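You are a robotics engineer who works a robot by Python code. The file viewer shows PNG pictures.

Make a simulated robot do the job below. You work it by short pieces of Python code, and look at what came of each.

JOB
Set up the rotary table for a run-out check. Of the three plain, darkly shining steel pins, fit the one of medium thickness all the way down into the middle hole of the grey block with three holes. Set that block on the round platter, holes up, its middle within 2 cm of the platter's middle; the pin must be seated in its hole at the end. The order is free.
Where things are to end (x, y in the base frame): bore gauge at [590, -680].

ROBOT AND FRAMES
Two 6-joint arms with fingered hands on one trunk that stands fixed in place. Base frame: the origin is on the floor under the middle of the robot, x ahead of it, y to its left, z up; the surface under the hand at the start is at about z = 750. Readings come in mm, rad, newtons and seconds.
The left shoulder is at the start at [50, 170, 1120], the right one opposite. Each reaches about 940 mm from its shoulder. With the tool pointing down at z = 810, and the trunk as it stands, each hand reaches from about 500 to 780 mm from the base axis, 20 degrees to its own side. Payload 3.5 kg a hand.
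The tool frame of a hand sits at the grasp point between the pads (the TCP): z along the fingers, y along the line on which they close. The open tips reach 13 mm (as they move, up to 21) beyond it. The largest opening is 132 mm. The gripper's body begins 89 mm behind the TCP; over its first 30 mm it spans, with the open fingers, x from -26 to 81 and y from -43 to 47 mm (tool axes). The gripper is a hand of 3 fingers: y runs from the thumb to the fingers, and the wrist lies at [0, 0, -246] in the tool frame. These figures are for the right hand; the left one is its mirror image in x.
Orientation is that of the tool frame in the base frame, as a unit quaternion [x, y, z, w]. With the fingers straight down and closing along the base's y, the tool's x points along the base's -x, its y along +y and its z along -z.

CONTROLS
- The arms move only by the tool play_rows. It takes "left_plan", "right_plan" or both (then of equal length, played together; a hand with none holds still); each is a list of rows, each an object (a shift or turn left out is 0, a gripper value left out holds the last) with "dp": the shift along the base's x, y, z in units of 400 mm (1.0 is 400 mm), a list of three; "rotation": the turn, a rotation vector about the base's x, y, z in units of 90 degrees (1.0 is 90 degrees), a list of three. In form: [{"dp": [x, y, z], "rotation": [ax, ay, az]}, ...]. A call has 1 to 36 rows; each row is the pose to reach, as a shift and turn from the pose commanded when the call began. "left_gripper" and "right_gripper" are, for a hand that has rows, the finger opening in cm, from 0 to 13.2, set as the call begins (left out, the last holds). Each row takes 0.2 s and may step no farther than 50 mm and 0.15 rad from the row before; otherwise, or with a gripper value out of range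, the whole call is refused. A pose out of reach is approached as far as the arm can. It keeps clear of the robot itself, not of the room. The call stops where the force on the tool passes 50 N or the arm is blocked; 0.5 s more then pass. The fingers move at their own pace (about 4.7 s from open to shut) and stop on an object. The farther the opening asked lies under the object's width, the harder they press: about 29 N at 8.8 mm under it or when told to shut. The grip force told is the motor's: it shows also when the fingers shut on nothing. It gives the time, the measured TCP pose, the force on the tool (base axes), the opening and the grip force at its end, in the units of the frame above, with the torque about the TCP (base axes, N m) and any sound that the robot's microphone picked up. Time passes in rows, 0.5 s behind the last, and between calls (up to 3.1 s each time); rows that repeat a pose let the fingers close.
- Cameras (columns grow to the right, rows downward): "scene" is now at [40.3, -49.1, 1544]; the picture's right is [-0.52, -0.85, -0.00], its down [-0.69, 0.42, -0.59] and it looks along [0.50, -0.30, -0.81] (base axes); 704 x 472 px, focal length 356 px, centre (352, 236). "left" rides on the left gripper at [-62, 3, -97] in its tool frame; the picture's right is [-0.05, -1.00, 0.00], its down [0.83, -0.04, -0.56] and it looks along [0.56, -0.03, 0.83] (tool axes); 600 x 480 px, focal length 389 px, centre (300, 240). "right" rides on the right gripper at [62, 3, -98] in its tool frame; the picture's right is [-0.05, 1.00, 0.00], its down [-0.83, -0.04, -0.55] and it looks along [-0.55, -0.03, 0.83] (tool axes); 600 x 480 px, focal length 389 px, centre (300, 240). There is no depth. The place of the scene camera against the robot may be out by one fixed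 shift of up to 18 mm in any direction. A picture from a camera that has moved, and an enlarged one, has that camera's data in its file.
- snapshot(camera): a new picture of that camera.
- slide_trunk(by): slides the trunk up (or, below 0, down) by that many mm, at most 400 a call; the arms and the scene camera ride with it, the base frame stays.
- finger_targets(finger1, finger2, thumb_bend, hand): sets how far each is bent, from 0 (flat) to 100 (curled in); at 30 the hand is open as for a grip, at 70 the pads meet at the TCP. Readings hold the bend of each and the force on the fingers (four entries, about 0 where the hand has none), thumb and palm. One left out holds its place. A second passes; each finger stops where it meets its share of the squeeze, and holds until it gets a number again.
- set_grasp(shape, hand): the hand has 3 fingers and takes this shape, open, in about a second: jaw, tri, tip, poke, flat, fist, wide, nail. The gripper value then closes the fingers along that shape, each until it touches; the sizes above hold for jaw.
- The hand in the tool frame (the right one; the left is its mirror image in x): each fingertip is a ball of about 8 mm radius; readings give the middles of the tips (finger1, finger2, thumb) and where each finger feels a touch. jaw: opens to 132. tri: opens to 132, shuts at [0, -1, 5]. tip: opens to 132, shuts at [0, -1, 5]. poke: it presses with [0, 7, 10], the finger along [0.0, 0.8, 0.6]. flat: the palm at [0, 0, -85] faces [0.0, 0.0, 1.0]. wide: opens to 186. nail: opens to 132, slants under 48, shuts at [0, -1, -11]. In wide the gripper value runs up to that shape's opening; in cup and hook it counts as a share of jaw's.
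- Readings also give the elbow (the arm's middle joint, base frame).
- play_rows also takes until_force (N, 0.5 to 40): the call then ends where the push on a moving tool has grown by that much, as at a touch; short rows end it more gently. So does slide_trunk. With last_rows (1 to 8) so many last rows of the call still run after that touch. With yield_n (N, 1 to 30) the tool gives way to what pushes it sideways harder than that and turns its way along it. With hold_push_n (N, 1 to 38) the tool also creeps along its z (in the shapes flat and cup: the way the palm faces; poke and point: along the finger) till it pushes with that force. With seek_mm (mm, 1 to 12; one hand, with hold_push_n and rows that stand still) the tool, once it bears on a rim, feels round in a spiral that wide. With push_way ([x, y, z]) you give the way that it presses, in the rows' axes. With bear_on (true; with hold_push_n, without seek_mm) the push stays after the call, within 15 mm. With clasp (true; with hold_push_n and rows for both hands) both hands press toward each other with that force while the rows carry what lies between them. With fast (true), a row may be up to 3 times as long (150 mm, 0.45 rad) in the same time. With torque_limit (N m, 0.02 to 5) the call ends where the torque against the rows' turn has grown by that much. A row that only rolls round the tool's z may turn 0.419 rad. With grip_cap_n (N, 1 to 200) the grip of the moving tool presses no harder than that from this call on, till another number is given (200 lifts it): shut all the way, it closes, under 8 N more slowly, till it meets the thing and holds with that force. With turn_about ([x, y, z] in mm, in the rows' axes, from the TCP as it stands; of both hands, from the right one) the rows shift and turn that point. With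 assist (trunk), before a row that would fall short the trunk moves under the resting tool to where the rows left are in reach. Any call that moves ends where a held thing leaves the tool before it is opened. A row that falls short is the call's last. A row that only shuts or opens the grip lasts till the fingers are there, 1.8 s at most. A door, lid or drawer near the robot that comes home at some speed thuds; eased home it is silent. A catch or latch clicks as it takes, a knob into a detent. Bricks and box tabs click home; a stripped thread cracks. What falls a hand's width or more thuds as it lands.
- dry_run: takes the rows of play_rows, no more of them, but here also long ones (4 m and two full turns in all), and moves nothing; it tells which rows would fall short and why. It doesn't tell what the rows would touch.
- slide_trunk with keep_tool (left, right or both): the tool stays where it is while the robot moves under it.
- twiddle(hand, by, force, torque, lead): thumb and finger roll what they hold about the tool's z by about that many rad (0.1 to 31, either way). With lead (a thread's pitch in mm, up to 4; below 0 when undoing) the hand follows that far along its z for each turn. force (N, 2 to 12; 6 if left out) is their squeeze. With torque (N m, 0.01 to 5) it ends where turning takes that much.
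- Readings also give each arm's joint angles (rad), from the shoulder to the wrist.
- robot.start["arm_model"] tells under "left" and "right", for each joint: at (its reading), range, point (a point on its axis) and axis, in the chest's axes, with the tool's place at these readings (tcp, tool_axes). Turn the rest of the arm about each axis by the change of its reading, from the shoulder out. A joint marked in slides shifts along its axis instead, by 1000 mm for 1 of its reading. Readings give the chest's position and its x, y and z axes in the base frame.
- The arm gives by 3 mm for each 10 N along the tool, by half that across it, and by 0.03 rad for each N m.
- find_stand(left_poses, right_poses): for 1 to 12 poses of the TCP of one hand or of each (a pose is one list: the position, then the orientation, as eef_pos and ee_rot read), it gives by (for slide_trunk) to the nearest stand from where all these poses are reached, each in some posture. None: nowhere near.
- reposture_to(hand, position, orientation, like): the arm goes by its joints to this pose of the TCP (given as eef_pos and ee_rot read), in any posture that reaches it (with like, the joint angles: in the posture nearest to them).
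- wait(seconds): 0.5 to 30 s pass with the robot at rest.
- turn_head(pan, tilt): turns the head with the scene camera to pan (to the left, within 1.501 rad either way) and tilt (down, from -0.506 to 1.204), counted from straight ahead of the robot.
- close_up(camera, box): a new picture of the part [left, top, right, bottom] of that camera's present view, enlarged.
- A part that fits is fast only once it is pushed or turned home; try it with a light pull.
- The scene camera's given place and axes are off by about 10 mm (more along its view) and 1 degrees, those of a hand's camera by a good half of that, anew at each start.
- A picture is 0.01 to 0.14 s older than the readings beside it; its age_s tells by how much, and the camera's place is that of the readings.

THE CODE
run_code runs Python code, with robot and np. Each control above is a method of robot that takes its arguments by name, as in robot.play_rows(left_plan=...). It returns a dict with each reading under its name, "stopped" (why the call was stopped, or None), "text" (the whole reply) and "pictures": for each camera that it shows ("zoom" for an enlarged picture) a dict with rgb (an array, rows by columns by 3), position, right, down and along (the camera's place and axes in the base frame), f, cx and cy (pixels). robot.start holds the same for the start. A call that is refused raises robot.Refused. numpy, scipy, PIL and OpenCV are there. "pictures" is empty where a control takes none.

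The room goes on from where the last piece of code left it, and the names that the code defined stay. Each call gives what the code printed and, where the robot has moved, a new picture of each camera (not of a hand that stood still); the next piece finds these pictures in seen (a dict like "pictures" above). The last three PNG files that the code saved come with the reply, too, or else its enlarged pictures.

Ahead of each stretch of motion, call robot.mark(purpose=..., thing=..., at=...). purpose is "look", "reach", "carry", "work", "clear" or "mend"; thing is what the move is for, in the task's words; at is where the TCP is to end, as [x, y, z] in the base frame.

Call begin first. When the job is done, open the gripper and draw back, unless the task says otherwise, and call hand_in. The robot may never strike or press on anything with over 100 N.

Request:
begin()

```text
The code runs in /workdir/runs/start0.
time_s: 0.0
left_eef_pos: [596.7, -4.3, 1133.4]
left_ee_rot: [0.001, 1.0, 0.0, 0.001]
left_contact_force: [0.1, 1.0, 0.3]
left_ft_torque: [-0.05, 0.01, 0.02]
left_width: 131.7
left_grip_force: 0.0
left_shape: jaw
left_bend: [30.0, 30.0, 30.0]
left_finger forces: [0.0, 0.1, 0.1, 0.0, 0.0, 0.0]
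left_fingertips: [[-12.3, 73.9, 4.3], [11.6, 73.9, 4.8], [-0.1, -74.5, 4.6]]
left_joint angles: [-0.305, 1.997, 0.0, 0.209, 0.0, -1.997, 1.876]
left_elbow: [511.5, 25.7, 1338.1]
right_eef_pos: [430.1, -515.3, 1069.6]
right_ee_rot: [-0.001, 1.0, 0.0, 0.0]
right_contact_force: [-0.3, -0.2, 0.3]
right_ft_torque: [-0.02, 0.0, 0.03]
right_width: 131.8
right_grip_force: 0.1
right_shape: jaw
right_bend: [30.0, 30.0, 30.0]
right_finger forces: [0.0, 0.1, 0.1, 0.0, 0.0, 0.0]
right_fingertips: [[11.5, 74.6, 5.1], [-12.1, 74.4, 4.8], [-0.4, -74.6, 4.1]]
right_joint angles: [0.738, 1.939, 0.0, 0.129, 0.0, -1.939, -2.307]
right_elbow: [360.6, -453.2, 1280.1]
trunk travel left (down, up): [-605.0, 105.0]
chest position: [-0.1, -1.0, 1118.4]
chest axes: [[1.0, -0.0004, -0.0008], [0.0004, 1.0, 0.0007], [0.0008, -0.0007, 1.0]]
head pan, tilt: [-0.546, 0.942]
at 0 s; pictures: scene, right, left
```

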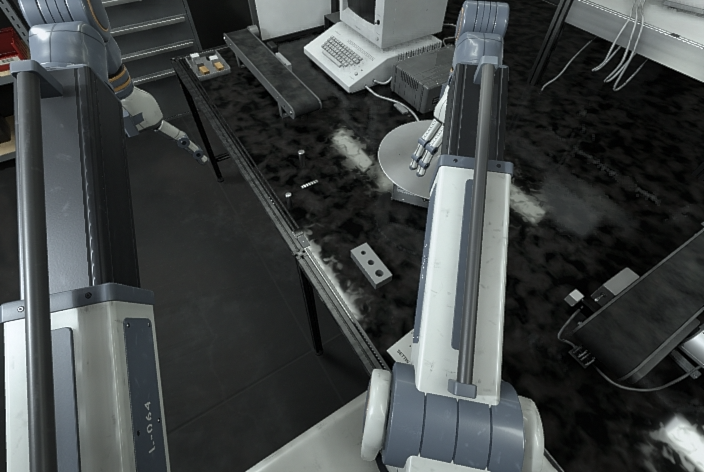

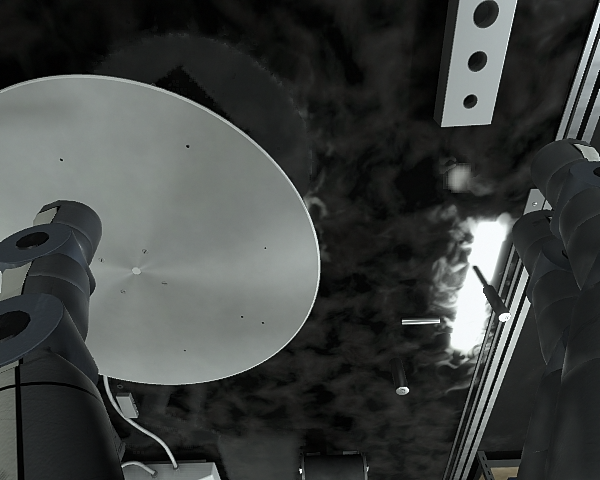

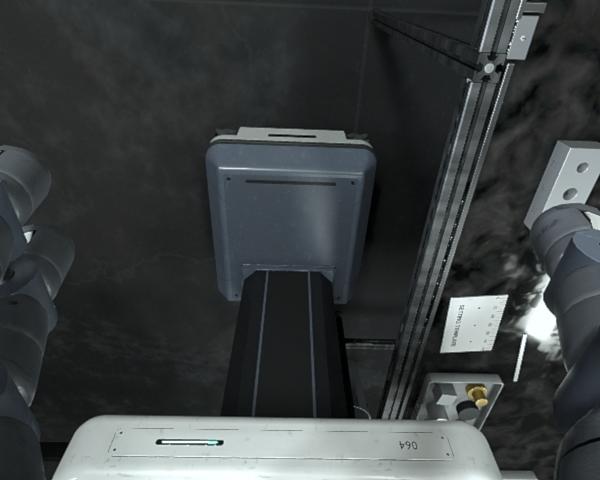

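```python
from PIL import Image
import json
S=robot.start
for k,p in S['pictures'].items():
    print(k,{a:(np.round(b,4).tolist() if a!='rgb' else b.shape) for a,b in p.items()})
print(S['arm_model'])
def save(p,name,gamma=1.0):
    a=(255*(p['rgb']/255.)**gamma).astype(np.uint8)
    Image.fromarray(a).save(name)
z1=robot.close_up(camera='scene',box=[260,130,350,220])['pictures']['zoom']; save(z1,'z1.png',0.6)
z2=robot.close_up(camera='right',box=[370,240,540,410])['pictures']['zoom']; save(z2,'z2.png',0.6)
z3=robot.close_up(camera='scene',box=[330,220,420,310])['pictures']['zoom']; save(z3,'z3.png',0.6)
print({a:(np.round(b,4).tolist() if a!='rgb' else b.shape) for a,b in z1.items()})
```

```text
scene {'position': [40.3, -49.1, 1544.0], 'right': [-0.5195, -0.8545, -0.0001], 'down': [-0.6918, 0.4207, -0.5869], 'along': [0.5015, -0.3048, -0.8097], 'f': 356.1, 'cx': 352.0, 'cy': 236.0, 'age_s': 0.048, 'rgb': (472, 704, 3)}
right {'position': [368.7, -512.8, 1167.3], 'right': [0.0524, 0.9986, 0.0009], 'down': [0.8318, -0.0441, 0.5534], 'along': [0.5527, -0.0282, -0.8329], 'f': 389.2, 'cx': 300.0, 'cy': 240.0, 'age_s': 0.041, 'rgb': (480, 600, 3)}
left {'position': [661.1, -1.2, 1230.5], 'right': [0.0509, -0.9987, -0.0003], 'down': [-0.8311, -0.0426, 0.5545], 'along': [-0.5538, -0.0279, -0.8322], 'f': 389.2, 'cx': 300.0, 'cy': 240.0, 'age_s': 0.041, 'rgb': (480, 600, 3)}
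{'left': {'at': [-0.30631, 1.99631, 0.0, 0.20961, 0.0, -1.99613, 1.87658], 'range': [[-1.8675, 1.8675], [0.66323, 2.40855], [0.0, 0.0], [0.0, 0.27925], [-2.86234, 2.86234], [-2.00713, 2.00713], [-3.00197, 3.00197]], 'point': [[49.2, 170.6, -129.3], [49.1, 170.7, 0.7], [309.5, 88.4, 124.8], [508.8, 25.4, 219.7], [508.8, 25.4, 219.7], [595.6, -2.0, 261.1], [595.7, -2.1, 196.1]], 'axis': [[-0.0008, 0.0007, 1.0], [-0.3015, -0.9535, 0.0004], [0.0, 0.0, 0.0], [0.8681, -0.2744, 0.4136], [-0.8681, 0.2744, -0.4136], [-0.3015, -0.9535, 0.0003], [-0.0009, 0.0006, 1.0]], 'slides': [False, False, False, True, False, False, False], 'tcp': [595.8, -2.2, 14.8], 'tool_axes': [[-1.0, 0.0006, -0.0009], [0.0006, 1.0, -0.0006], [0.0009, -0.0006, -1.0]]}, 'right': {'at': [0.7374, 1.93871, 0.0, 0.12933, -0.00017, -1.93854, -2.30785], 'range': [[-1.8675, 1.8675], [0.66323, 2.40855], [0.0, 0.0], [0.0, 0.27925], [-2.86234, 2.86234], [-2.00713, 2.00713], [-3.00197, 3.00197]], 'point': [[49.2, -169.4, -129.1], [49.1, -169.3, 0.9], [256.2, -357.4, 109.1], [359.3, -451.1, 162.9], [359.3, -451.1, 162.9], [428.3, -513.8, 199.0], [428.3, -513.8, 134.0]], 'axis': [[0.0008, -0.0007, -1.0], [-0.6724, -0.7402, -0.0001], [0.0, 0.0, 0.0], [0.6904, -0.6272, 0.3606], [0.6904, -0.6272, 0.3606], [-0.6724, -0.7402, 0.0], [0.0008, -0.0007, -1.0]], 'slides': [False, False, False, True, False, False, False], 'tcp': [428.5, -514.0, -47.4], 'tool_axes': [[-1.0, 0.0003, -0.0008], [0.0003, 1.0, -0.0007], [0.0008, -0.0007, -1.0]]}}
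{'position': [40.3, -49.1, 1544.0], 'right': [-0.5195, -0.8545, -0.0001], 'down': [-0.6918, 0.4207, -0.5869], 'along': [0.5015, -0.3048, -0.8097], 'f': 1867.3, 'cx': 598.5, 'cy': 555.9, 'age_s': 0.048, 'rgb': (472, 704, 3)}
at 0 s; pictures: z1.png, z2.png, z3.png
```

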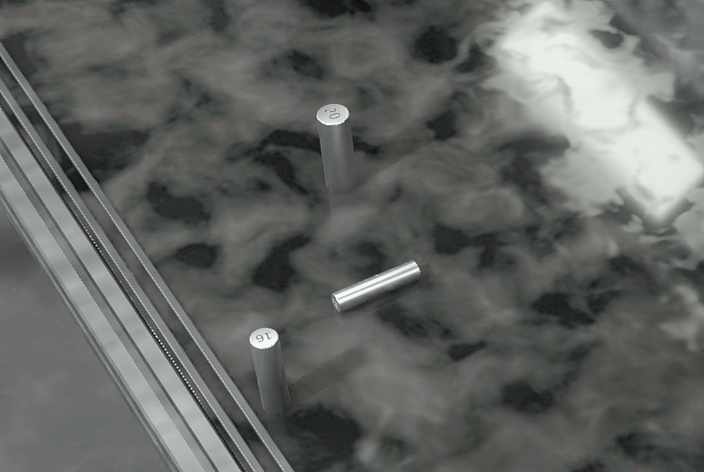

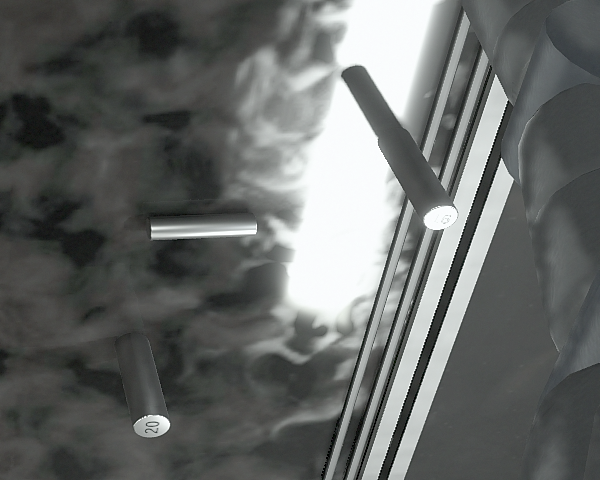

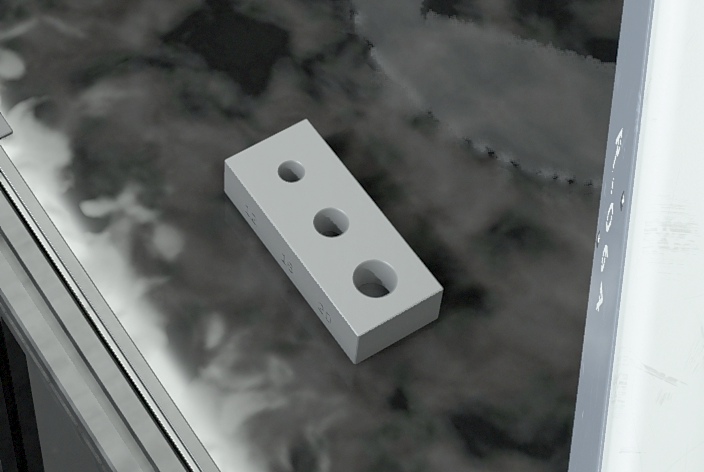

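```python
def ray(p,u,v):
    d=np.array(p['along'])+np.array(p['right'])*(u-p['cx'])/p['f']+np.array(p['down'])*(v-p['cy'])/p['f']
    return np.array(p['position'],float),d/np.linalg.norm(d)
def onz(p,u,v,z):
    o,d=ray(p,u,v); return o+d*(z-o[2])/d[2]
def tri(*rs):
    A=np.zeros((3,3));b=np.zeros(3)
    for o,d in rs:
        M=np.eye(3)-np.outer(d,d);A+=M;b+=M@o
    x=np.linalg.solve(A,b)
    return x,[np.linalg.norm(np.cross(x-o,d)) for o,d in rs]
def proj(p,X):
    d=np.array(X)-np.array(p['position']); z=d@np.array(p['along'])
    return np.array([p['cx']+p['f']*(d@np.array(p['right']))/z,p['cy']+p['f']*(d@np.array(p['down']))/z])
np.set_printoptions(precision=2,suppress=True)
P=S['pictures']
print('16 top',tri(ray(z1,264,338),ray(z2,440.5,217)))
print('20 top',tri(ray(z1,333,114),ray(z2,151,426)))
print('12 ends',tri(ray(z1,337,302),ray(z2,256,224)),tri(ray(z1,417,269),ray(z2,150,228)))
print('holes',tri(ray(z3,291,171),ray(P['right'],470,101)),tri(ray(z3,331,222),ray(P['right'],477.5,61)),tri(ray(z3,374.5,278.5),ray(P['right'],486,13)))
for z in (750,780,800,820): print(z,onz(P['right'],137,271,z))
z4=robot.close_up(camera='right',box=[400,0,560,135])['pictures']['zoom']; save(z4,'z1.png',0.7)
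z5=robot.close_up(camera='scene',box=[360,105,510,215])['pictures']['zoom']; save(z5,'z2.png',0.7)
z6=robot.close_up(camera='left',box=[400,130,600,430])['pictures']['zoom']; save(z6,'z3.png',0.7)
```

```text
16 top (array([ 747.55, -258.05,  784.03]), [np.float64(11.023501344311175), np.float64(11.023501344311345)])
20 top (array([ 898.54, -377.99,  782.81]), [np.float64(13.643605092735626), np.float64(13.643605092735767)])
12 ends (array([ 798.28, -322.12,  733.62]), [np.float64(11.837947981886654), np.float64(11.837947981886598)]) (array([ 801.12, -377.72,  730.35]), [np.float64(12.197252569667661), np.float64(12.19725256966794)])
holes (array([ 475.53, -344.17,  750.85]), [np.float64(5.883190661046492), np.float64(5.883190661046699)]) (array([ 438.02, -344.27,  751.92]), [np.float64(5.1505264332389675), np.float64(5.150526433239108)]) (array([ 398.31, -344.44,  752.63]), [np.float64(4.036196450757804), np.float64(4.03619645075778)])
750 [ 684.38 -750.71  750.  ]
780 [ 661.68 -733.61  780.  ]
800 [ 646.55 -722.2   800.  ]
820 [ 631.42 -710.8   820.  ]
at 0 s; pictures: z1.png, z2.png, z3.png
```

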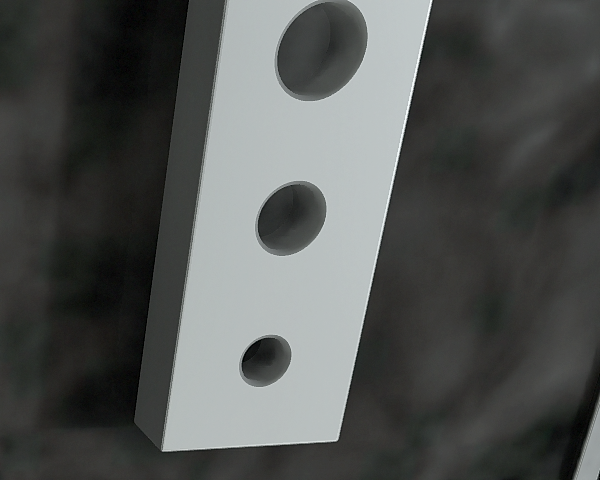

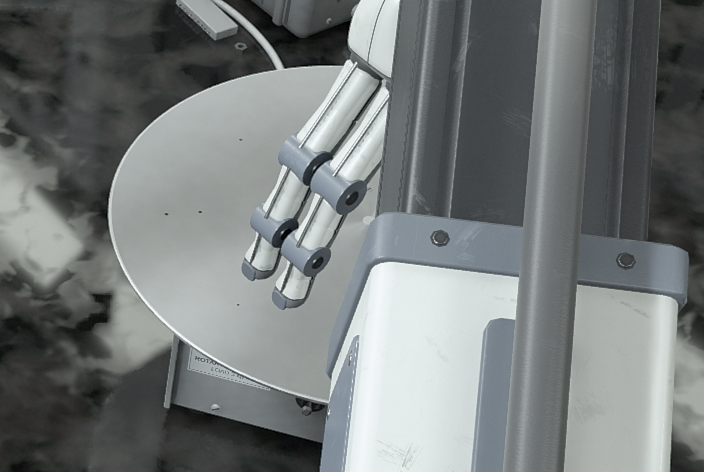

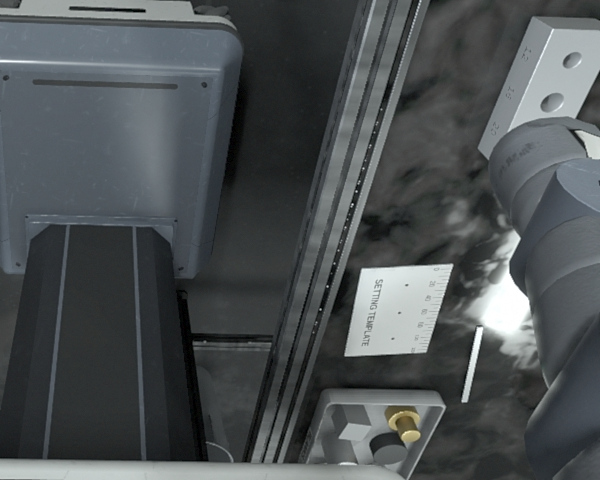

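```python
def cu(cam,box,name=None,g=0.7):
    p=robot.close_up(camera=cam,box=[int(b) for b in box])['pictures']['zoom']
    if name: save(p,name,g)
    return p
z7=cu('scene',[150,115,230,175],'z1.png')
z8=cu('right',[90,220,290,380],'z2.png',1.0)
z9=cu('scene',[372,120,470,210],'z3.png',1.0)
```

```text
at 0 s; pictures: z1.png, z2.png, z3.png
```

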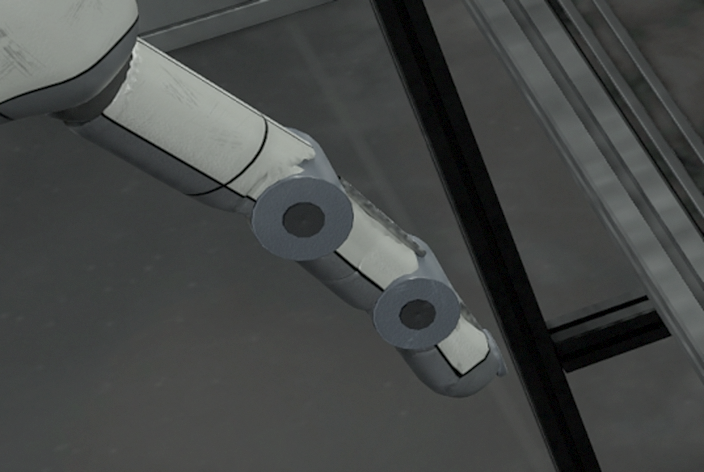

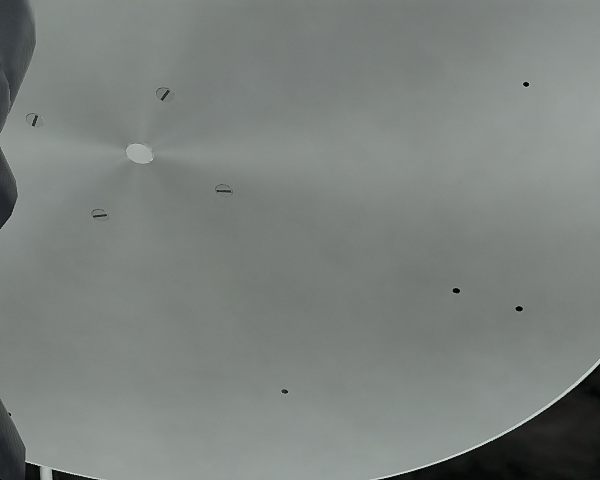

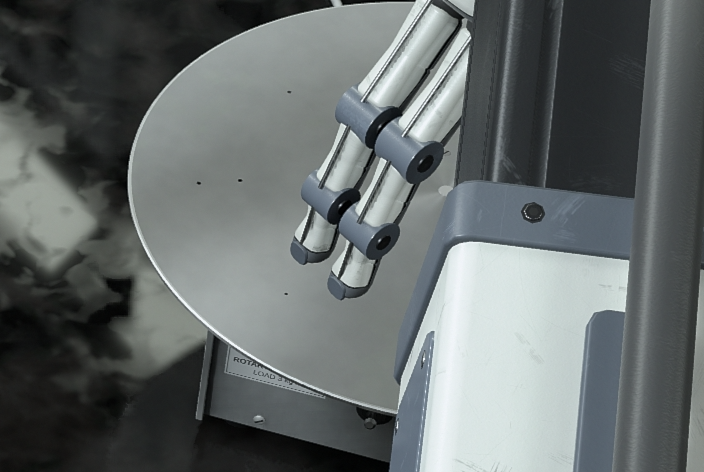

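```python
from scipy.optimize import least_squares
from scipy.spatial.transform import Rotation as Rot
def camR(p):
    M=np.array([p['right'],p['down'],p['along']],float).T
    u,_,vt=np.linalg.svd(M); return u@vt
def corr(p,e):
    # e: 3 shift + 3 rot, in camera axes
    M=camR(p); q=dict(p); q['position']=np.array(p['position'])+M@e[:3]
    M2=M@Rot.from_rotvec(e[3:6]).as_matrix()
    q['right'],q['down'],q['along']=M2.T; return q
def unpack(x):
    d={'scene':x[0:6],'right':x[6:12],'left':x[12:18]}
    zt,zp,Lp,bx,by,ba,bl,bw,bh,h1,h3=x[18:29]
    pts={}
    c,s=np.cos(ba),np.sin(ba)
    def B(a,b,z): return np.array([bx+c*a-s*b,by+s*a+c*b,z])
    for n,a,b in(('pp',1,1),('pm',1,-1),('mm',-1,-1),('mp',-1,1)):
        pts['t'+n]=B(a*bl/2,b*bw/2,zt+bh); pts['b'+n]=B(a*bl/2,b*bw/2,zt)
    pts['h12']=B(h1,0,zt+bh);pts['h16']=B(0,0,zt+bh);pts['h20']=B(-h3,0,zt+bh)
    r=x[29:]
    for i,n in enumerate(['pc','A','B','C','D']): pts[n]=np.array([r[2*i],r[2*i+1],zp])
    r=r[10:]
    pts['p16']=np.array([r[0],r[1],zt+Lp]);pts['p16b']=np.array([r[0],r[1],zt])
    pts['p20']=np.array([r[2],r[3],zt+Lp]);pts['p20b']=np.array([r[2],r[3],zt])
    pts['p16m']=np.array([r[0],r[1],zt-Lp])
    pts['e1']=np.array([r[4],r[5],zt+6]);pts['e2']=np.array([r[6],r[7],zt+6])
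    return d,pts
obs=[('right',z8,'pc',140,153.5,1),('scene',z9,'pc',446,191,2),('right',z8,'A',526,84,1),('scene',z9,'A',286,294,1),
('right',z8,'B',456,290.5,1),('scene',z9,'B',240,180.5,1),('right',z8,'C',519,308.5,1),('scene',z9,'C',198.5,183,1),('right',z8,'D',284.5,391.5,1),('scene',z9,'D',289,92,1),
('scene',z9,np.array([418.6,-440.7,1064.5]),350,281,6),('scene',z9,np.array([442.2,-440.9,1064.8]),312,246,6),('scene',z7,np.array([596.8,-78.8,1128.8]),462,358,8),
('scene',z3,'tpp',224,161,1.5),('scene',z3,'tpm',306,119,1.5),('scene',z3,'tmm',443,289,1.5),('scene',z3,'tmp',358,336,1.5),
('scene',z3,'bpp',225,190,2),('scene',z3,'bmp',357,364,1.5),('scene',z3,'bmm',438,317,2),
('right',z4,'tpp',338,441,1.5),('right',z4,'tpm',162,451,1.5),('right',z4,'bpm',134,421,2),
('left',z6,'tpp',555,30,3),('left',z6,'bpp',532,17,2),('left',z6,'bmp',478,149,2),('left',z6,'h12',572,60,1.5),('left',z6,'h16',552,102,1.5),
('scene',z3,'h12',291,171,1),('scene',z3,'h16',331,222,1),('scene',z3,'h20',374.5,278.5,1),
('right',z4,'h12',265,360.5,1),('right',z4,'h16',290.5,218,1),('right',z4,'h20',321,49,1.5),
('scene',z1,'p16',264,338,1),('right',z2,'p16',440.5,217,1),('scene',z1,'p20',333,114,1),('right',z2,'p20',151,426,1),
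('scene',z1,'p16b',274,404,3),('scene',z1,'p20b',339,181,3),('right',z2,'p16b',394,140,3),('right',z2,'p20b',132,345,3),('right',z2,'p16m',354,74,3),
('scene',z1,'e1',337,302,3),('right',z2,'e1',256,224,3),('scene',z1,'e2',417,269,3),('right',z2,'e2',150,228,3)]
x0=np.r_[np.zeros(18),750,870,60,430,-350,0,120,50,30,36,36, 590,-680,590,-560,650,-580,660,-560,700,-650, 720,-270,860,-380,780,-330,780,-380]
def res(x):
    d,pts=unpack(x);r=[]
    for cam,p,n,u,v,s in obs:
        X=pts[n] if isinstance(n,str) else n
        r+=list((proj(corr(p,d[cam]),X)-[u,v])/s)
    r+=list(d['scene'][:3]/[10,10,15])+list(d['scene'][3:]/0.015)
    for k in('right','left'): r+=list(d[k][:3]/[5,5,7])+list(d[k][3:]/0.009)
    r.append((x[18]-750)/5)
    return np.array(r)
def solve(x0):
    sol=least_squares(res,x0,x_scale='jac',loss='soft_l1',f_scale=2); d,pts=unpack(sol.x)
    sd=np.sqrt(np.diag(np.linalg.inv(sol.jac.T@sol.jac)))
    print('cost',sol.cost,len(sol.fun))
    for k in d: print(k,d[k][:3],np.degrees(d[k][3:]))
    print('zt,zp,Lp,bx,by,ba,bl,bw,bh,h1,h3',sol.x[18:29],'deg',np.degrees(sol.x[23]),'\nsd',sd[18:29])
    for n in('pc','p16','p20','e1','e2','h16'):print(n,pts[n])
    print('sd p16',sd[39:41])
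    return sol,d,pts
sol,E,pts=solve(x0)
```

```text
cost 7.128924671255346 113
scene [-3.39 -3.14 -9.06] [ 1.43  0.36 -0.01]
right [-2.45  2.46  0.41] [-0.4  -0.03 -0.03]
left [-1.73  1.78  6.02] [-0.11 -0.29  0.14]
zt,zp,Lp,bx,by,ba,bl,bw,bh,h1,h3 [ 750.03  877.53   53.69  443.5  -354.79    0.01  119.86   49.44   27.37
   36.29   38.02] deg 0.5065985635334121 
sd [3.85 3.44 0.76 2.81 2.26 0.01 0.88 0.53 0.84 0.37 0.41]
pc [ 594.26 -682.73  877.53]
p16 [ 751.16 -267.9   803.72]
p20 [ 902.64 -386.34  803.72]
e1 [ 800.71 -331.6   756.03]
e2 [ 800.93 -386.42  756.03]
h16 [ 443.5  -354.79  777.41]
sd p16 [4.25 2.76]
at 0 s; pictures: none, as the robot has not moved
```

```python
R0=Rot.from_quat([0,1,0,0])
def ori(lean=0,yaw=0):  # lean>0: fingers point toward the hand's own forward (+x at yaw 0)
    return Rot.from_euler('z',yaw,degrees=True)*Rot.from_euler('y',-lean,degrees=True)*R0
cmd={'p':np.array(S['right_eef_pos'],float),'R':Rot.from_quat(S['right_ee_rot'])}
def row(p,R): return {'dp':((np.array(p)-cmd['p'])/400).tolist(),'rotation':((R*cmd['R'].inv()).as_rotvec()/(np.pi/2)).tolist()}
def line(p,R,n):
    rv=(R*cmd['R'].inv()).as_rotvec(); out=[]
    for i in range(1,n+1):
        s=(1-np.cos(np.pi*i/n))/2
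        out.append((cmd['p']+s*(np.array(p)-cmd['p']),Rot.from_rotvec(s*rv)*cmd['R']))
    return out
def dry(poses): return robot.dry_run(right_plan=[row(*q) for q in poses])['text']
for l in (0,3,4,5,6,7):
    print(l,dry([([751,-268,850],ori(l)),([751,-268,798],ori(l))]))
for l in (0,6):
    print('hole',l,dry([([443,-355,850],ori(l)),([443,-355,800],ori(l))]))
for l in (12,15,18):
    print('block',l,dry([([443,-355,820],ori(l)),([443,-355,775],ori(l))]))
    print('platter',l,dry([([592,-681,940],ori(l,-43)),([592,-681,902],ori(l,-43))]))
```

```text
0 right hand would fall short: row 1, 2 (row 1: joint 3 at its end (1 is at the shoulder); short by 13.0 mm and 0.0 rad; no clear posture reaches the last pose from here; it does with the tool turned by [0.0, -0.524, 0.0] rad about the base axes; with assist the robot looks for a place from which the rows are in reach)
right fingertips at the last pose, as now bent (base frame): [[738.0, -193.0, 794.0], [762.0, -193.0, 794.0], [750.0, -342.0, 795.0]]
3 every row is in reach
right fingertips at the last pose, as now bent (base frame): [[739.0, -193.0, 794.0], [763.0, -193.0, 795.0], [750.0, -342.0, 795.0]]
4 every row is in reach
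right fingertips at the last pose, as now bent (base frame): [[739.0, -193.0, 793.0], [763.0, -193.0, 795.0], [750.0, -342.0, 795.0]]
5 every row is in reach
right fingertips at the last pose, as now bent (base frame): [[739.0, -193.0, 793.0], [763.0, -193.0, 795.0], [750.0, -342.0, 795.0]]
6 every row is in reach
right fingertips at the last pose, as now bent (base frame): [[739.0, -193.0, 793.0], [763.0, -193.0, 796.0], [751.0, -342.0, 795.0]]
7 every row is in reach
right fingertips at the last pose, as now bent (base frame): [[739.0, -193.0, 793.0], [763.0, -193.0, 796.0], [751.0, -342.0, 795.0]]
hole 0 every row is in reach
right fingertips at the last pose, as now bent (base frame): [[430.0, -280.0, 796.0], [454.0, -280.0, 796.0], [442.0, -429.0, 797.0]]
hole 6 right hand would fall short: row 1, 2 (row 1: joint 3 at its end (1 is at the shoulder); short by 34.0 mm and 0.017 rad; the last pose is in reach with the trunk moved by 50.0 mm; with assist the robot looks for a place from which the rows are in reach)
right fingertips at the last pose, as now bent (base frame): [[431.0, -280.0, 795.0], [455.0, -280.0, 798.0], [443.0, -429.0, 797.0]]
block 12 right hand would fall short: row 1, 2 (row 1: joint 3 at its end (1 is at the shoulder); short by 87.0 mm and 0.07 rad; the last pose is in reach with the trunk moved by 100.0 mm; with assist the robot looks for a place from which the rows are in reach)
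right fingertips at the last pose, as now bent (base frame): [[432.0, -280.0, 769.0], [455.0, -280.0, 774.0], [443.0, -429.0, 772.0]]
platter 12 every row is in reach
right fingertips at the last pose, as now bent (base frame): [[634.0, -619.0, 896.0], [651.0, -635.0, 901.0], [541.0, -736.0, 899.0]]
block 15 right hand would fall short: row 1, 2 (row 1: joint 3 at its end (1 is at the shoulder); short by 100.0 mm and 0.105 rad; the last pose is in reach with the trunk moved by 100.0 mm; with assist the robot looks for a place from which the rows are in reach)
right fingertips at the last pose, as now bent (base frame): [[432.0, -280.0, 768.0], [455.0, -280.0, 775.0], [443.0, -429.0, 772.0]]
platter 15 every row is in reach
right fingertips at the last pose, as now bent (base frame): [[634.0, -619.0, 895.0], [651.0, -635.0, 902.0], [541.0, -736.0, 899.0]]
block 18 right hand would fall short: row 1, 2 (row 1: joint 3 at its end (1 is at the shoulder); short by 116.0 mm and 0.122 rad; the last pose is in reach with the trunk moved by -350.0 mm; with assist the robot looks for a place from which the rows are in reach)
right fingertips at the last pose, as now bent (base frame): [[433.0, -280.0, 768.0], [455.0, -280.0, 775.0], [443.0, -429.0, 772.0]]
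platter 18 every row is in reach
right fingertips at the last pose, as now bent (base frame): [[635.0, -620.0, 895.0], [651.0, -635.0, 902.0], [541.0, -736.0, 899.0]]
at 0 s; pictures: scene
```

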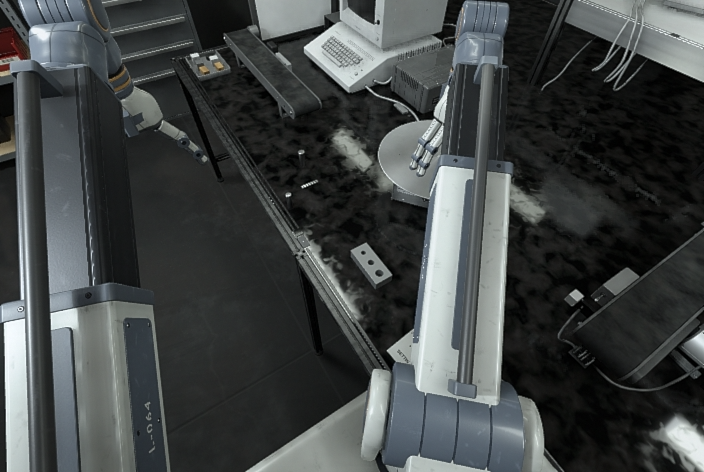

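```python
last=None
def play(poses,**kw):
    global last
    r=robot.play_rows(right_plan=[row(*q) for q in poses],**kw); last=r
    if r['stopped'] or 'hold_push_n' in kw or 'yield_n' in kw:
        cmd['p']=np.array(r['right_eef_pos'],float);cmd['R']=Rot.from_quat(r['right_ee_rot'])
    else:
        cmd['p']=np.array(poses[-1][0],float);cmd['R']=poses[-1][1]
    print('\n'.join(l for l in r['text'].split('\n') if not l.startswith('left')))
    return r
robot.mark(purpose='reach',thing='steel pin of medium thickness',at=[751,-268,798])
r1=play(line([750,-268,850],ori(4),16),right_gripper=4.4)
```

```text
time_s: 4.4
right_eef_pos: [747.9, -267.6, 852.2]
right_ee_rot: [0.002, 0.999, 0.002, 0.033]
right_contact_force: [0.7, 0.2, 0.0]
right_ft_torque: [-0.01, -0.03, 0.02]
right_width: 44.1
right_grip_force: 0.0
right_shape: jaw
right_bend: [57.0, 57.0, 57.0]
right_finger forces: [0.0, 0.0, 0.0, 0.1, 0.0, 0.0]
right_fingertips: [[11.9, 30.2, 5.3], [-12.2, 29.4, 5.5], [-0.3, -30.0, 3.6]]
right_joint angles: [0.141, 1.541, 0.0, 0.269, 0.012, -1.477, -1.71]
right_elbow: [630.4, -252.6, 1103.1]
right joints allow a turn about the tool's z of: [4.712, -1.222]
trunk travel left (down, up): [-605.0, 105.0]
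chest position: [0.3, -0.7, 1118.4]
chest axes: [[1.0, 0.0, -0.0012], [0.0, 1.0, 0.0003], [0.0012, -0.0003, 1.0]]
head pan, tilt: [-0.546, 0.942]
at 4 s; pictures: scene, right
```

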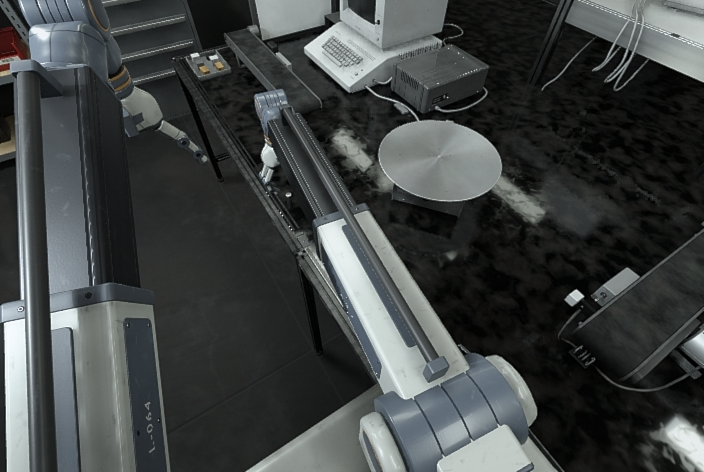

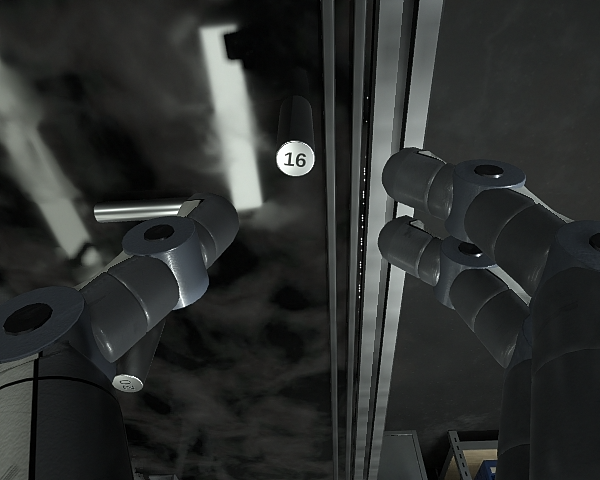

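```python
sn=robot.snapshot(camera='right'); print(sn['text'])
h1=sn['pictures']['right']; print({a:b for a,b in h1.items() if a!='rgb'})
print({a:b for a,b in seen['right'].items() if a!='rgb'})
y1=cu('right',[230,80,360,184],'z1.png',0.5)
y2=cu('right',[160,110,460,350],'z2.png',0.6)
y3=cu('right',[70,180,350,404],'z3.png',0.6)
for n in('p16','p16b','p20','e2'): print(n,proj(corr(h1,E['right']),pts[n]))
```

```text
taken
{'position': array([ 680.6, -263.1,  945.9]), 'right': array([0.06, 1.  , 0.01]), 'down': array([ 0.79, -0.05,  0.61]), 'along': array([ 0.61, -0.03, -0.79]), 'f': 389.2, 'cx': 300.0, 'cy': 240.0, 'age_s': 0.028}
{'position': array([ 680.6, -263.1,  945.9]), 'right': array([0.06, 1.  , 0.01]), 'down': array([ 0.79, -0.05,  0.61]), 'along': array([ 0.61, -0.03, -0.79]), 'f': 389.2, 'cx': 300.0, 'cy': 240.0, 'age_s': 0.028}
p16 [301.95 155.45]
p16b [300.87 108.81]
p20 [131.59 381.6 ]
e2 [102.76 209.27]
at 4 s; pictures: z1.png, z2.png, z3.png
```

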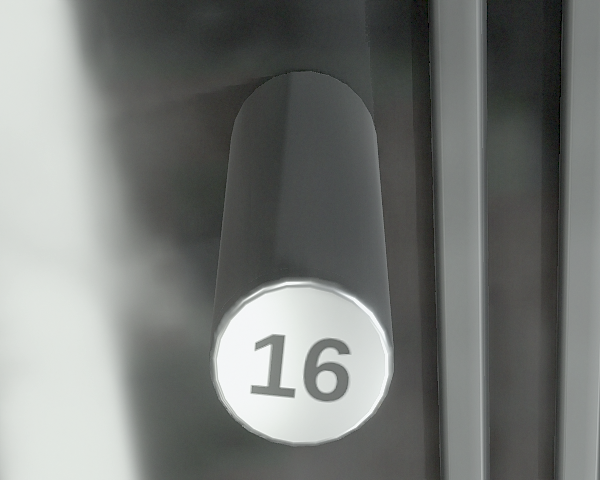

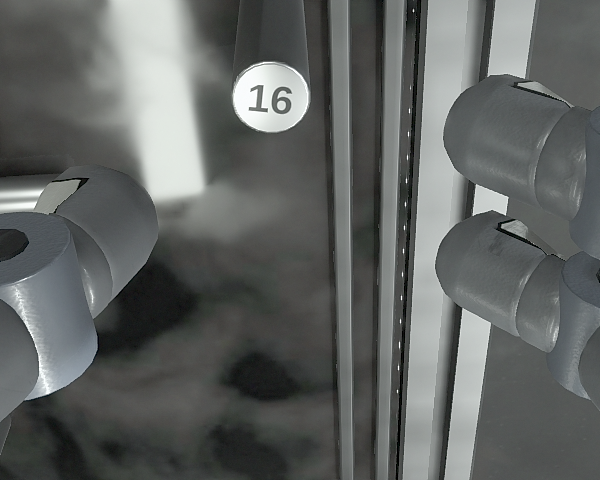

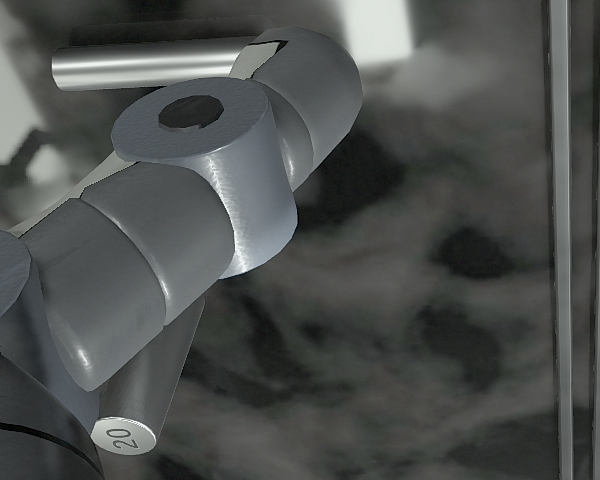

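```python
import cv2
def T(r): return np.array(r['right_eef_pos'],float),Rot.from_quat(r['right_ee_rot'])
for r,p in((S,P['right']),(r1,h1)):
    t,R=T(r); print(R.inv().apply(p['position']-t), np.round(R.inv().as_matrix()@camR(p),4).tolist())
def overlay(p,e,items,name,g=0.6):
    a=np.ascontiguousarray((255*(p['rgb']/255.)**g).astype(np.uint8)); q=corr(p,e)
    for X,rad,nrm in items:
        n=np.array(X)-q['position'] if nrm is None else np.array(nrm,float); n/=np.linalg.norm(n)
        u=np.cross(n,[1,0.1,0]);u/=np.linalg.norm(u);v=np.cross(n,u)
        for th in np.linspace(0,2*np.pi,60):
            w=proj(q,X+rad*(np.cos(th)*u+np.sin(th)*v)); cv2.circle(a,(int(round(w[0])),int(round(w[1]))),1,(255,0,0),-1)
    Image.fromarray(a).save(name)
t,R=T(r1); tips1=[t+R.apply(f) for f in ([12,30,5.3],[-12,30,5.3],[0,-30.2,4])]
overlay(y2,E['right'],[(f,8,None) for f in tips1],'z1.png')
print([proj(corr(y2,E['right']),f) for f in tips1])
t,R=T(S); tips0=[t+R.apply(f) for f in ([12,74.2,5],[-12,74.2,5],[0,-74.6,4.2])]
overlay(P['right'],E['right'],[(f,8,None) for f in tips0],'z2.png')
print([proj(corr(P['right'],E['right']),f) for f in tips0])
```

```text
[ 61.39   2.62 -97.7 ] [[-0.0544, -0.8317, -0.5526], [0.9985, -0.0458, -0.0293], [-0.0009, -0.5534, 0.8329]]
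[ 60.99   4.63 -97.92] [[-0.0532, -0.8314, -0.5532], [0.9986, -0.0439, -0.0301], [0.0007, -0.554, 0.8325]]
[array([492.76, 115.12]), array([477.88, 254.23]), array([ 90.89, 210.83])]
[array([570.57, 161.49]), array([545.32, 232.6 ]), array([ 69.8 , 223.47])]
at 4 s; pictures: z1.png, z2.png
```

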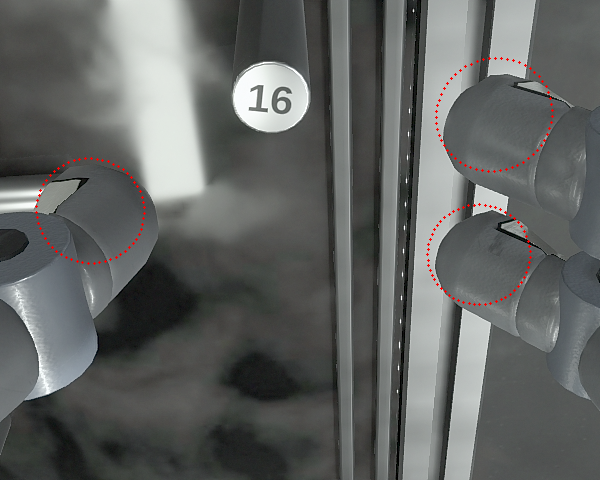

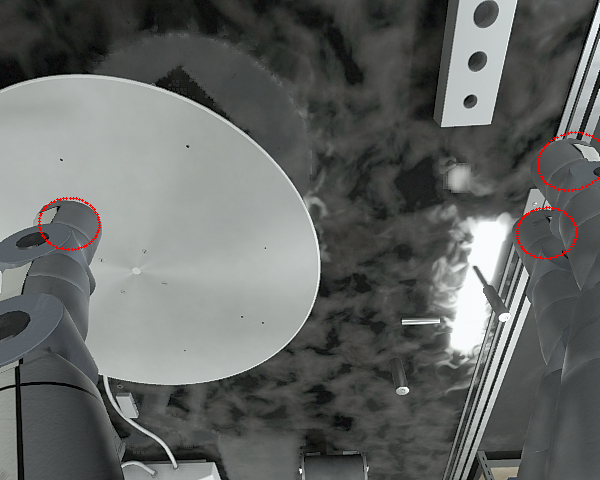

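```python
Ct=np.array([61.8,3.1,-97.8]); Mt=np.array([[-0.0538,-0.8315,-0.5529],[0.9986,-0.0448,-0.0297],[0,-0.5537,0.8327]]); u,_,vt=np.linalg.svd(Mt);Mt=u@vt
def handcam(p,t,R,e):
    q=dict(p);q['position']=t+R.apply(Ct);q['right'],q['down'],q['along']=(R.as_matrix()@Mt).T
    return corr(q,e)
def viewpose(r,p):
    t,R=T(r); R2=Rot.from_matrix(camR(p)@Mt.T); Rm=Rot.from_rotvec(0.5*(R2*R.inv()).as_rotvec())*R
    return 0.5*(t+p['position']-Rm.apply(Ct)),Rm
views=[viewpose(S,P['right']),viewpose(r1,h1)]
obs2=[((0 if c=='right' else c),p,n,u,v,s) for c,p,n,u,v,s in obs]
obs2+=[(1,y1,'p16',302,362,1.5),(1,y1,'p16b',304,141,3),(1,y3,'p20',124,435.5,1),(1,y3,'e2',55,70,3)]
tipobs=[(y2,[12,30,5.3],503,130,4),(y2,[-12,30,5.3],486,261,4),(y2,[0,-30.2,4],105,218,4),
        (P['right'],[12,74.2,5],564,167,3),(P['right'],[-12,74.2,5],542,235,3),(P['right'],[0,-74.6,4.2],71,226,3)]
N0=47
def vp(x,i):
    dv=x[N0+6*i:N0+6*i+6]; return views[i][0]+dv[:3],Rot.from_rotvec(dv[3:])*views[i][1]
extra=[lambda x,d,pts:[( ((pts['p16']-handcam(y1,*vp(x,1),d['right'])['position'])@handcam(y1,*vp(x,1),d['right'])['along'])-16*y1['f']/183)/2.5]]
def res(x):
    d,pts=unpack(x);r=[]
    for cam,p,n,u,v,s in obs2:
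        X=pts[n] if isinstance(n,str) else n
        q=corr(p,d[cam]) if isinstance(cam,str) else handcam(p,*vp(x,cam),d['right'])
        r+=list((proj(q,X)-[u,v])/s)
    for p,X,u,v,s in tipobs:
        r+=list((proj(handcam(p,np.zeros(3),Rot.identity(),d['right']),X)-[u,v])/s)
    r+=list(d['scene'][:3]/[10,10,15])+list(d['scene'][3:]/0.015)
    for k in('right','left'): r+=list(d[k][:3]/[5,5,7])+list(d[k][3:]/0.009)
    r.append((x[18]-750)/5)
    for i in range(len(views)): r+=list(x[N0+6*i:N0+6*i+6]/[.7,.7,.7,.002,.002,.002])
    for f in extra: r+=list(f(x,d,pts))
    return np.array(r)
sol,E,pts=solve(np.r_[sol.x[:N0],np.zeros(12)])
t,R=vp(sol.x,1); print('tool',t,(R*R0.inv()).as_rotvec(degrees=True),'pin-tool',pts['p16']-t)
print(sol.fun[2*len(obs2)-8:2*len(obs2)+12],sol.fun[-1])
```

```text
cost 11.677765680584972 146
scene [-7.17 -2.03 -7.85] [1.55 0.69 0.13]
right [-2.05  1.69 -0.95] [-0.43 -0.25  0.11]
left [-1.07  2.37  5.53] [-0.12 -0.24  0.23]
zt,zp,Lp,bx,by,ba,bl,bw,bh,h1,h3 [ 751.4   879.46   53.73  442.93 -356.      0.    119.63   49.37   27.2
   36.22   37.94] deg 0.22998436185226703 
sd [1.39 1.57 0.59 0.8  0.92 0.   0.56 0.44 0.77 0.31 0.34]
pc [ 591.84 -683.81  879.46]
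p16 [ 750.05 -270.85  805.13]
p20 [ 900.93 -389.7   805.13]
e1 [ 799.47 -334.71  757.4 ]
e2 [ 799.92 -390.77  757.4 ]
h16 [ 442.93 -356.    778.6 ]
sd p16 [0.95 0.79]
tool [ 748.34 -266.4   852.2 ] [ 0.23 -3.81 -0.21] pin-tool [  1.72  -4.46 -47.07]
[ 0.02 -0.2  -0.03  0.55 -0.01  0.1   0.71 -0.42 -0.67 -1.   -0.12  0.3
 -0.27  0.77  0.65 -0.55 -0.09  0.08  0.51  0.34] -0.8366501319352551
at 4 s; pictures: none, as the robot has not moved
```

```python
cmd['p']=t.copy()
robot.mark(purpose='reach',thing='steel pin of medium thickness',at=[749.7,-273.2,798.8])
g=([749.7,-273.2,798.8],ori(4))
r2=play(line(*g,6),right_gripper=3.0)
y4=cu('right',[200,140,400,300],'z1.png',0.6)
```

```text
time_s: 6.6
right_eef_pos: [751.2, -274.8, 798.9]
right_ee_rot: [0.002, 0.999, -0.001, 0.035]
right_contact_force: [-1.0, 0.7, -0.1]
right_ft_torque: [0.0, 0.02, 0.02]
right_width: 28.8
right_grip_force: 0.0
right_shape: jaw
right_bend: [61.0, 61.0, 61.0]
right_finger forces: [0.1, 0.1, 0.1, 0.0, 0.0, 0.1]
right_fingertips: [[12.2, 23.5, 5.1], [-11.7, 23.1, 4.3], [0.6, -24.1, 3.8]]
right_joint angles: [0.15, 1.464, 0.0, 0.274, 0.009, -1.395, -1.719]
right_elbow: [634.6, -255.9, 1056.2]
right joints allow a turn about the tool's z of: [4.712, -1.222]
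trunk travel left (down, up): [-605.0, 105.0]
chest position: [0.3, -0.7, 1118.4]
chest axes: [[1.0, 0.0, -0.0012], [0.0, 1.0, 0.0003], [0.0012, -0.0003, 1.0]]
head pan, tilt: [-0.546, 0.942]
at 7 s; pictures: scene, right, z1.png
```

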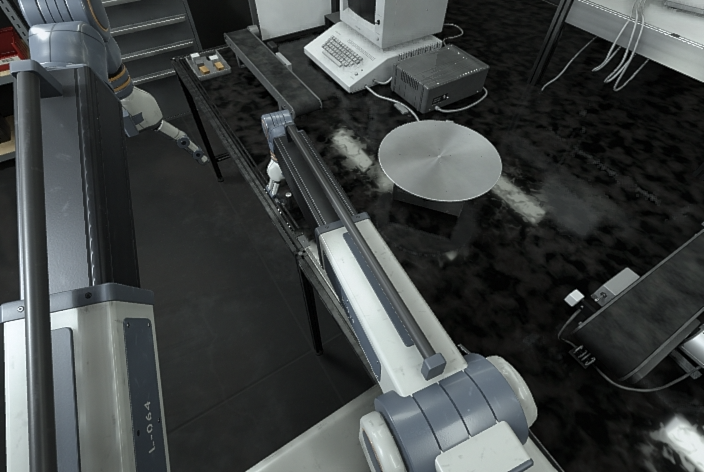

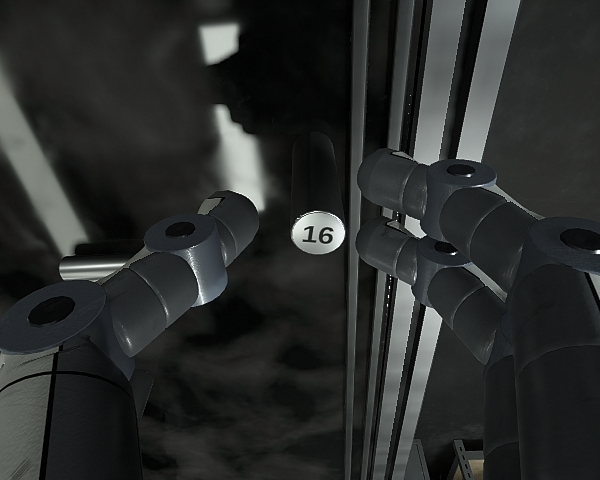

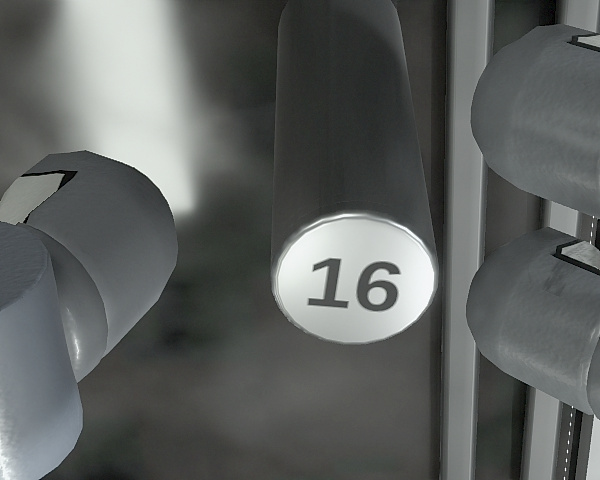

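```python
views.append(viewpose(r2,y4))
obs2+=[(2,y4,'p16',354.5,279,1.5),(2,seen['right'],'e2',61,267,2),(2,seen['right'],'p16b',314,149.5,2)]
extra.append(lambda x,d,pts:[( ((pts['p16']-handcam(y4,*vp(x,2),d['right'])['position'])@handcam(y4,*vp(x,2),d['right'])['along'])-16*y4['f']/166.5)/1.5])
sol,E,pts=solve(np.r_[sol.x,np.zeros(6)])
t,R=vp(sol.x,2); print('tool',t,(R*R0.inv()).as_rotvec(degrees=True),'pin-tool',pts['p16']-t,'in tool',R.inv().apply(pts['p16']-t),R.inv().apply(pts['p16']-[0,0,11]-t))
```

```text
cost 13.207207957635394 159
scene [-7.8  -1.9  -7.77] [1.57 0.74 0.15]
right [-1.98  1.69 -0.95] [-0.43 -0.28  0.12]
left [-1.04  2.34  5.44] [-0.11 -0.24  0.23]
zt,zp,Lp,bx,by,ba,bl,bw,bh,h1,h3 [ 751.29  879.51   53.79  442.99 -356.14    0.    119.64   49.37   27.22
   36.23   37.95] deg 0.1922091412310747 
sd [1.23 1.51 0.57 0.74 0.88 0.   0.55 0.44 0.75 0.31 0.33]
pc [ 591.69 -684.04  879.51]
p16 [ 750.16 -271.17  805.07]
p20 [ 901.02 -390.18  805.07]
e1 [ 799.58 -335.09  757.29]
e2 [ 799.67 -391.58  757.29]
h16 [ 442.99 -356.14  778.51]
sd p16 [0.82 0.58]
tool [ 751.07 -273.64  798.57] [-0.14 -4.1  -0.17] pin-tool [-0.91  2.47  6.51] in tool [ 0.45  2.46 -6.56] [1.24 2.48 4.41]
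at 7 s; pictures: none, as the robot has not moved
```

```python
cmd['p']=t.copy()
g=(t+[-1.1,0,0],ori(4))
r3=play([g]*3,right_gripper=0,grip_cap_n=18)
y5=cu('right',[200,110,400,270],'z1.png',0.6)
```

```text
time_s: 7.7
right_eef_pos: [749.8, -275.2, 798.5]
right_ee_rot: [0.002, 0.999, -0.001, 0.035]
right_contact_force: [-0.2, -0.3, 0.7]
right_mean force: [-0.24, 0.11, 0.09]
right_ft_torque: [0.02, 0.0, -0.04]
right_width: 2.7
right_grip_force: 7.1
right_shape: jaw
right_bend: [67.0, 67.0, 70.0]
right_finger forces: [1.2, 1.3, 0.0, 0.0, 2.8, 0.0]
right_fingertips: [[11.9, 12.6, 6.6], [-12.4, 13.0, 6.2], [0.2, -11.3, 5.3]]
right_touch: [[5.3, 8.3, 5.7], [-5.8, 9.6, 5.4], [0.1, -4.0, 4.1]]
right_joint angles: [0.15, 1.464, 0.0, 0.274, 0.009, -1.393, -1.719]
right_elbow: [634.5, -260.1, 1055.7]
right joints allow a turn about the tool's z of: [4.712, -1.222]
trunk travel left (down, up): [-605.0, 105.0]
chest position: [0.2, -0.7, 1118.4]
chest axes: [[1.0, 0.0, -0.0011], [0.0, 1.0, 0.0004], [0.0011, -0.0004, 1.0]]
head pan, tilt: [-0.546, 0.942]
at 8 s; pictures: scene, right, z1.png
```

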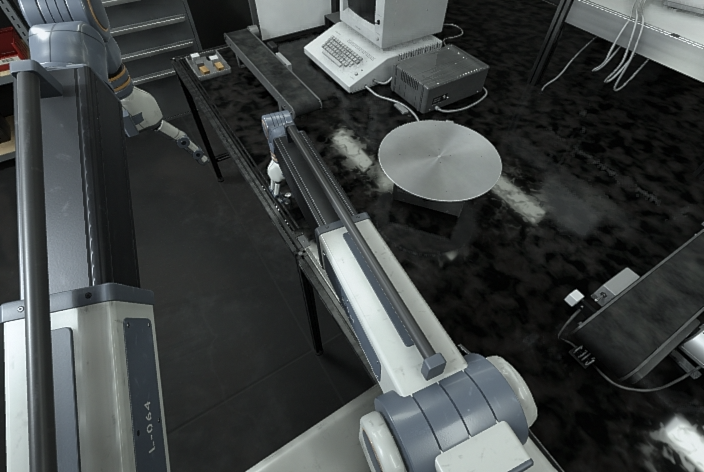

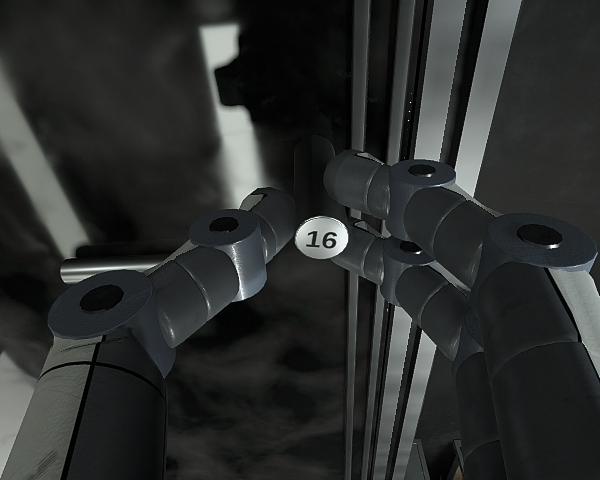

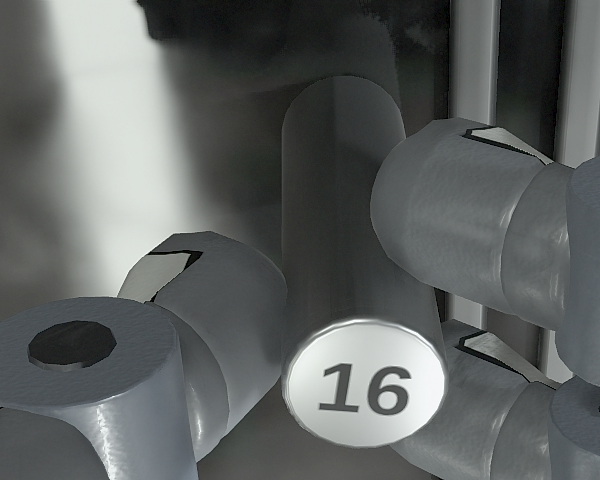

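```python
robot.mark(purpose='carry',thing='steel pin of medium thickness',at=[443,-358.5,838])
r4=robot.slide_trunk(by=100)
print('\n'.join(l for l in r4['text'].split('\n') if not l.startswith('left')))
y6=cu('right',[200,110,400,270],'z1.png',0.5)
```

```text
time_s: 9.5
right_eef_pos: [750.2, -274.3, 897.7]
right_ee_rot: [0.002, 0.999, -0.001, 0.035]
right_contact_force: [0.1, -0.1, -1.6]
right_ft_torque: [0.02, 0.0, -0.03]
right_width: 4.8
right_grip_force: 18.3
right_shape: jaw
right_bend: [68.0, 68.0, 69.0]
right_finger forces: [9.5, 8.0, 0.0, 0.1, 16.2, 0.0]
right_fingertips: [[11.8, 11.5, 5.4], [-11.9, 11.1, 4.7], [0.5, -9.1, 4.7]]
right_touch: [[7.1, 8.8, 4.1], [-7.3, 8.2, 4.5], [0.1, -3.0, 4.0]]
right_joint angles: [0.15, 1.464, 0.0, 0.272, 0.009, -1.393, -1.719]
right_elbow: [634.0, -254.0, 1155.1]
trunk travel left (down, up): [-705.0, 5.0]
chest position: [1.8, -0.3, 1219.1]
chest axes: [[1.0, 0.0, -0.0014], [0.0, 1.0, 0.0004], [0.0014, -0.0004, 1.0]]
head pan, tilt: [-0.546, 0.942]
at 10 s; pictures: scene, right, left, z1.png
```

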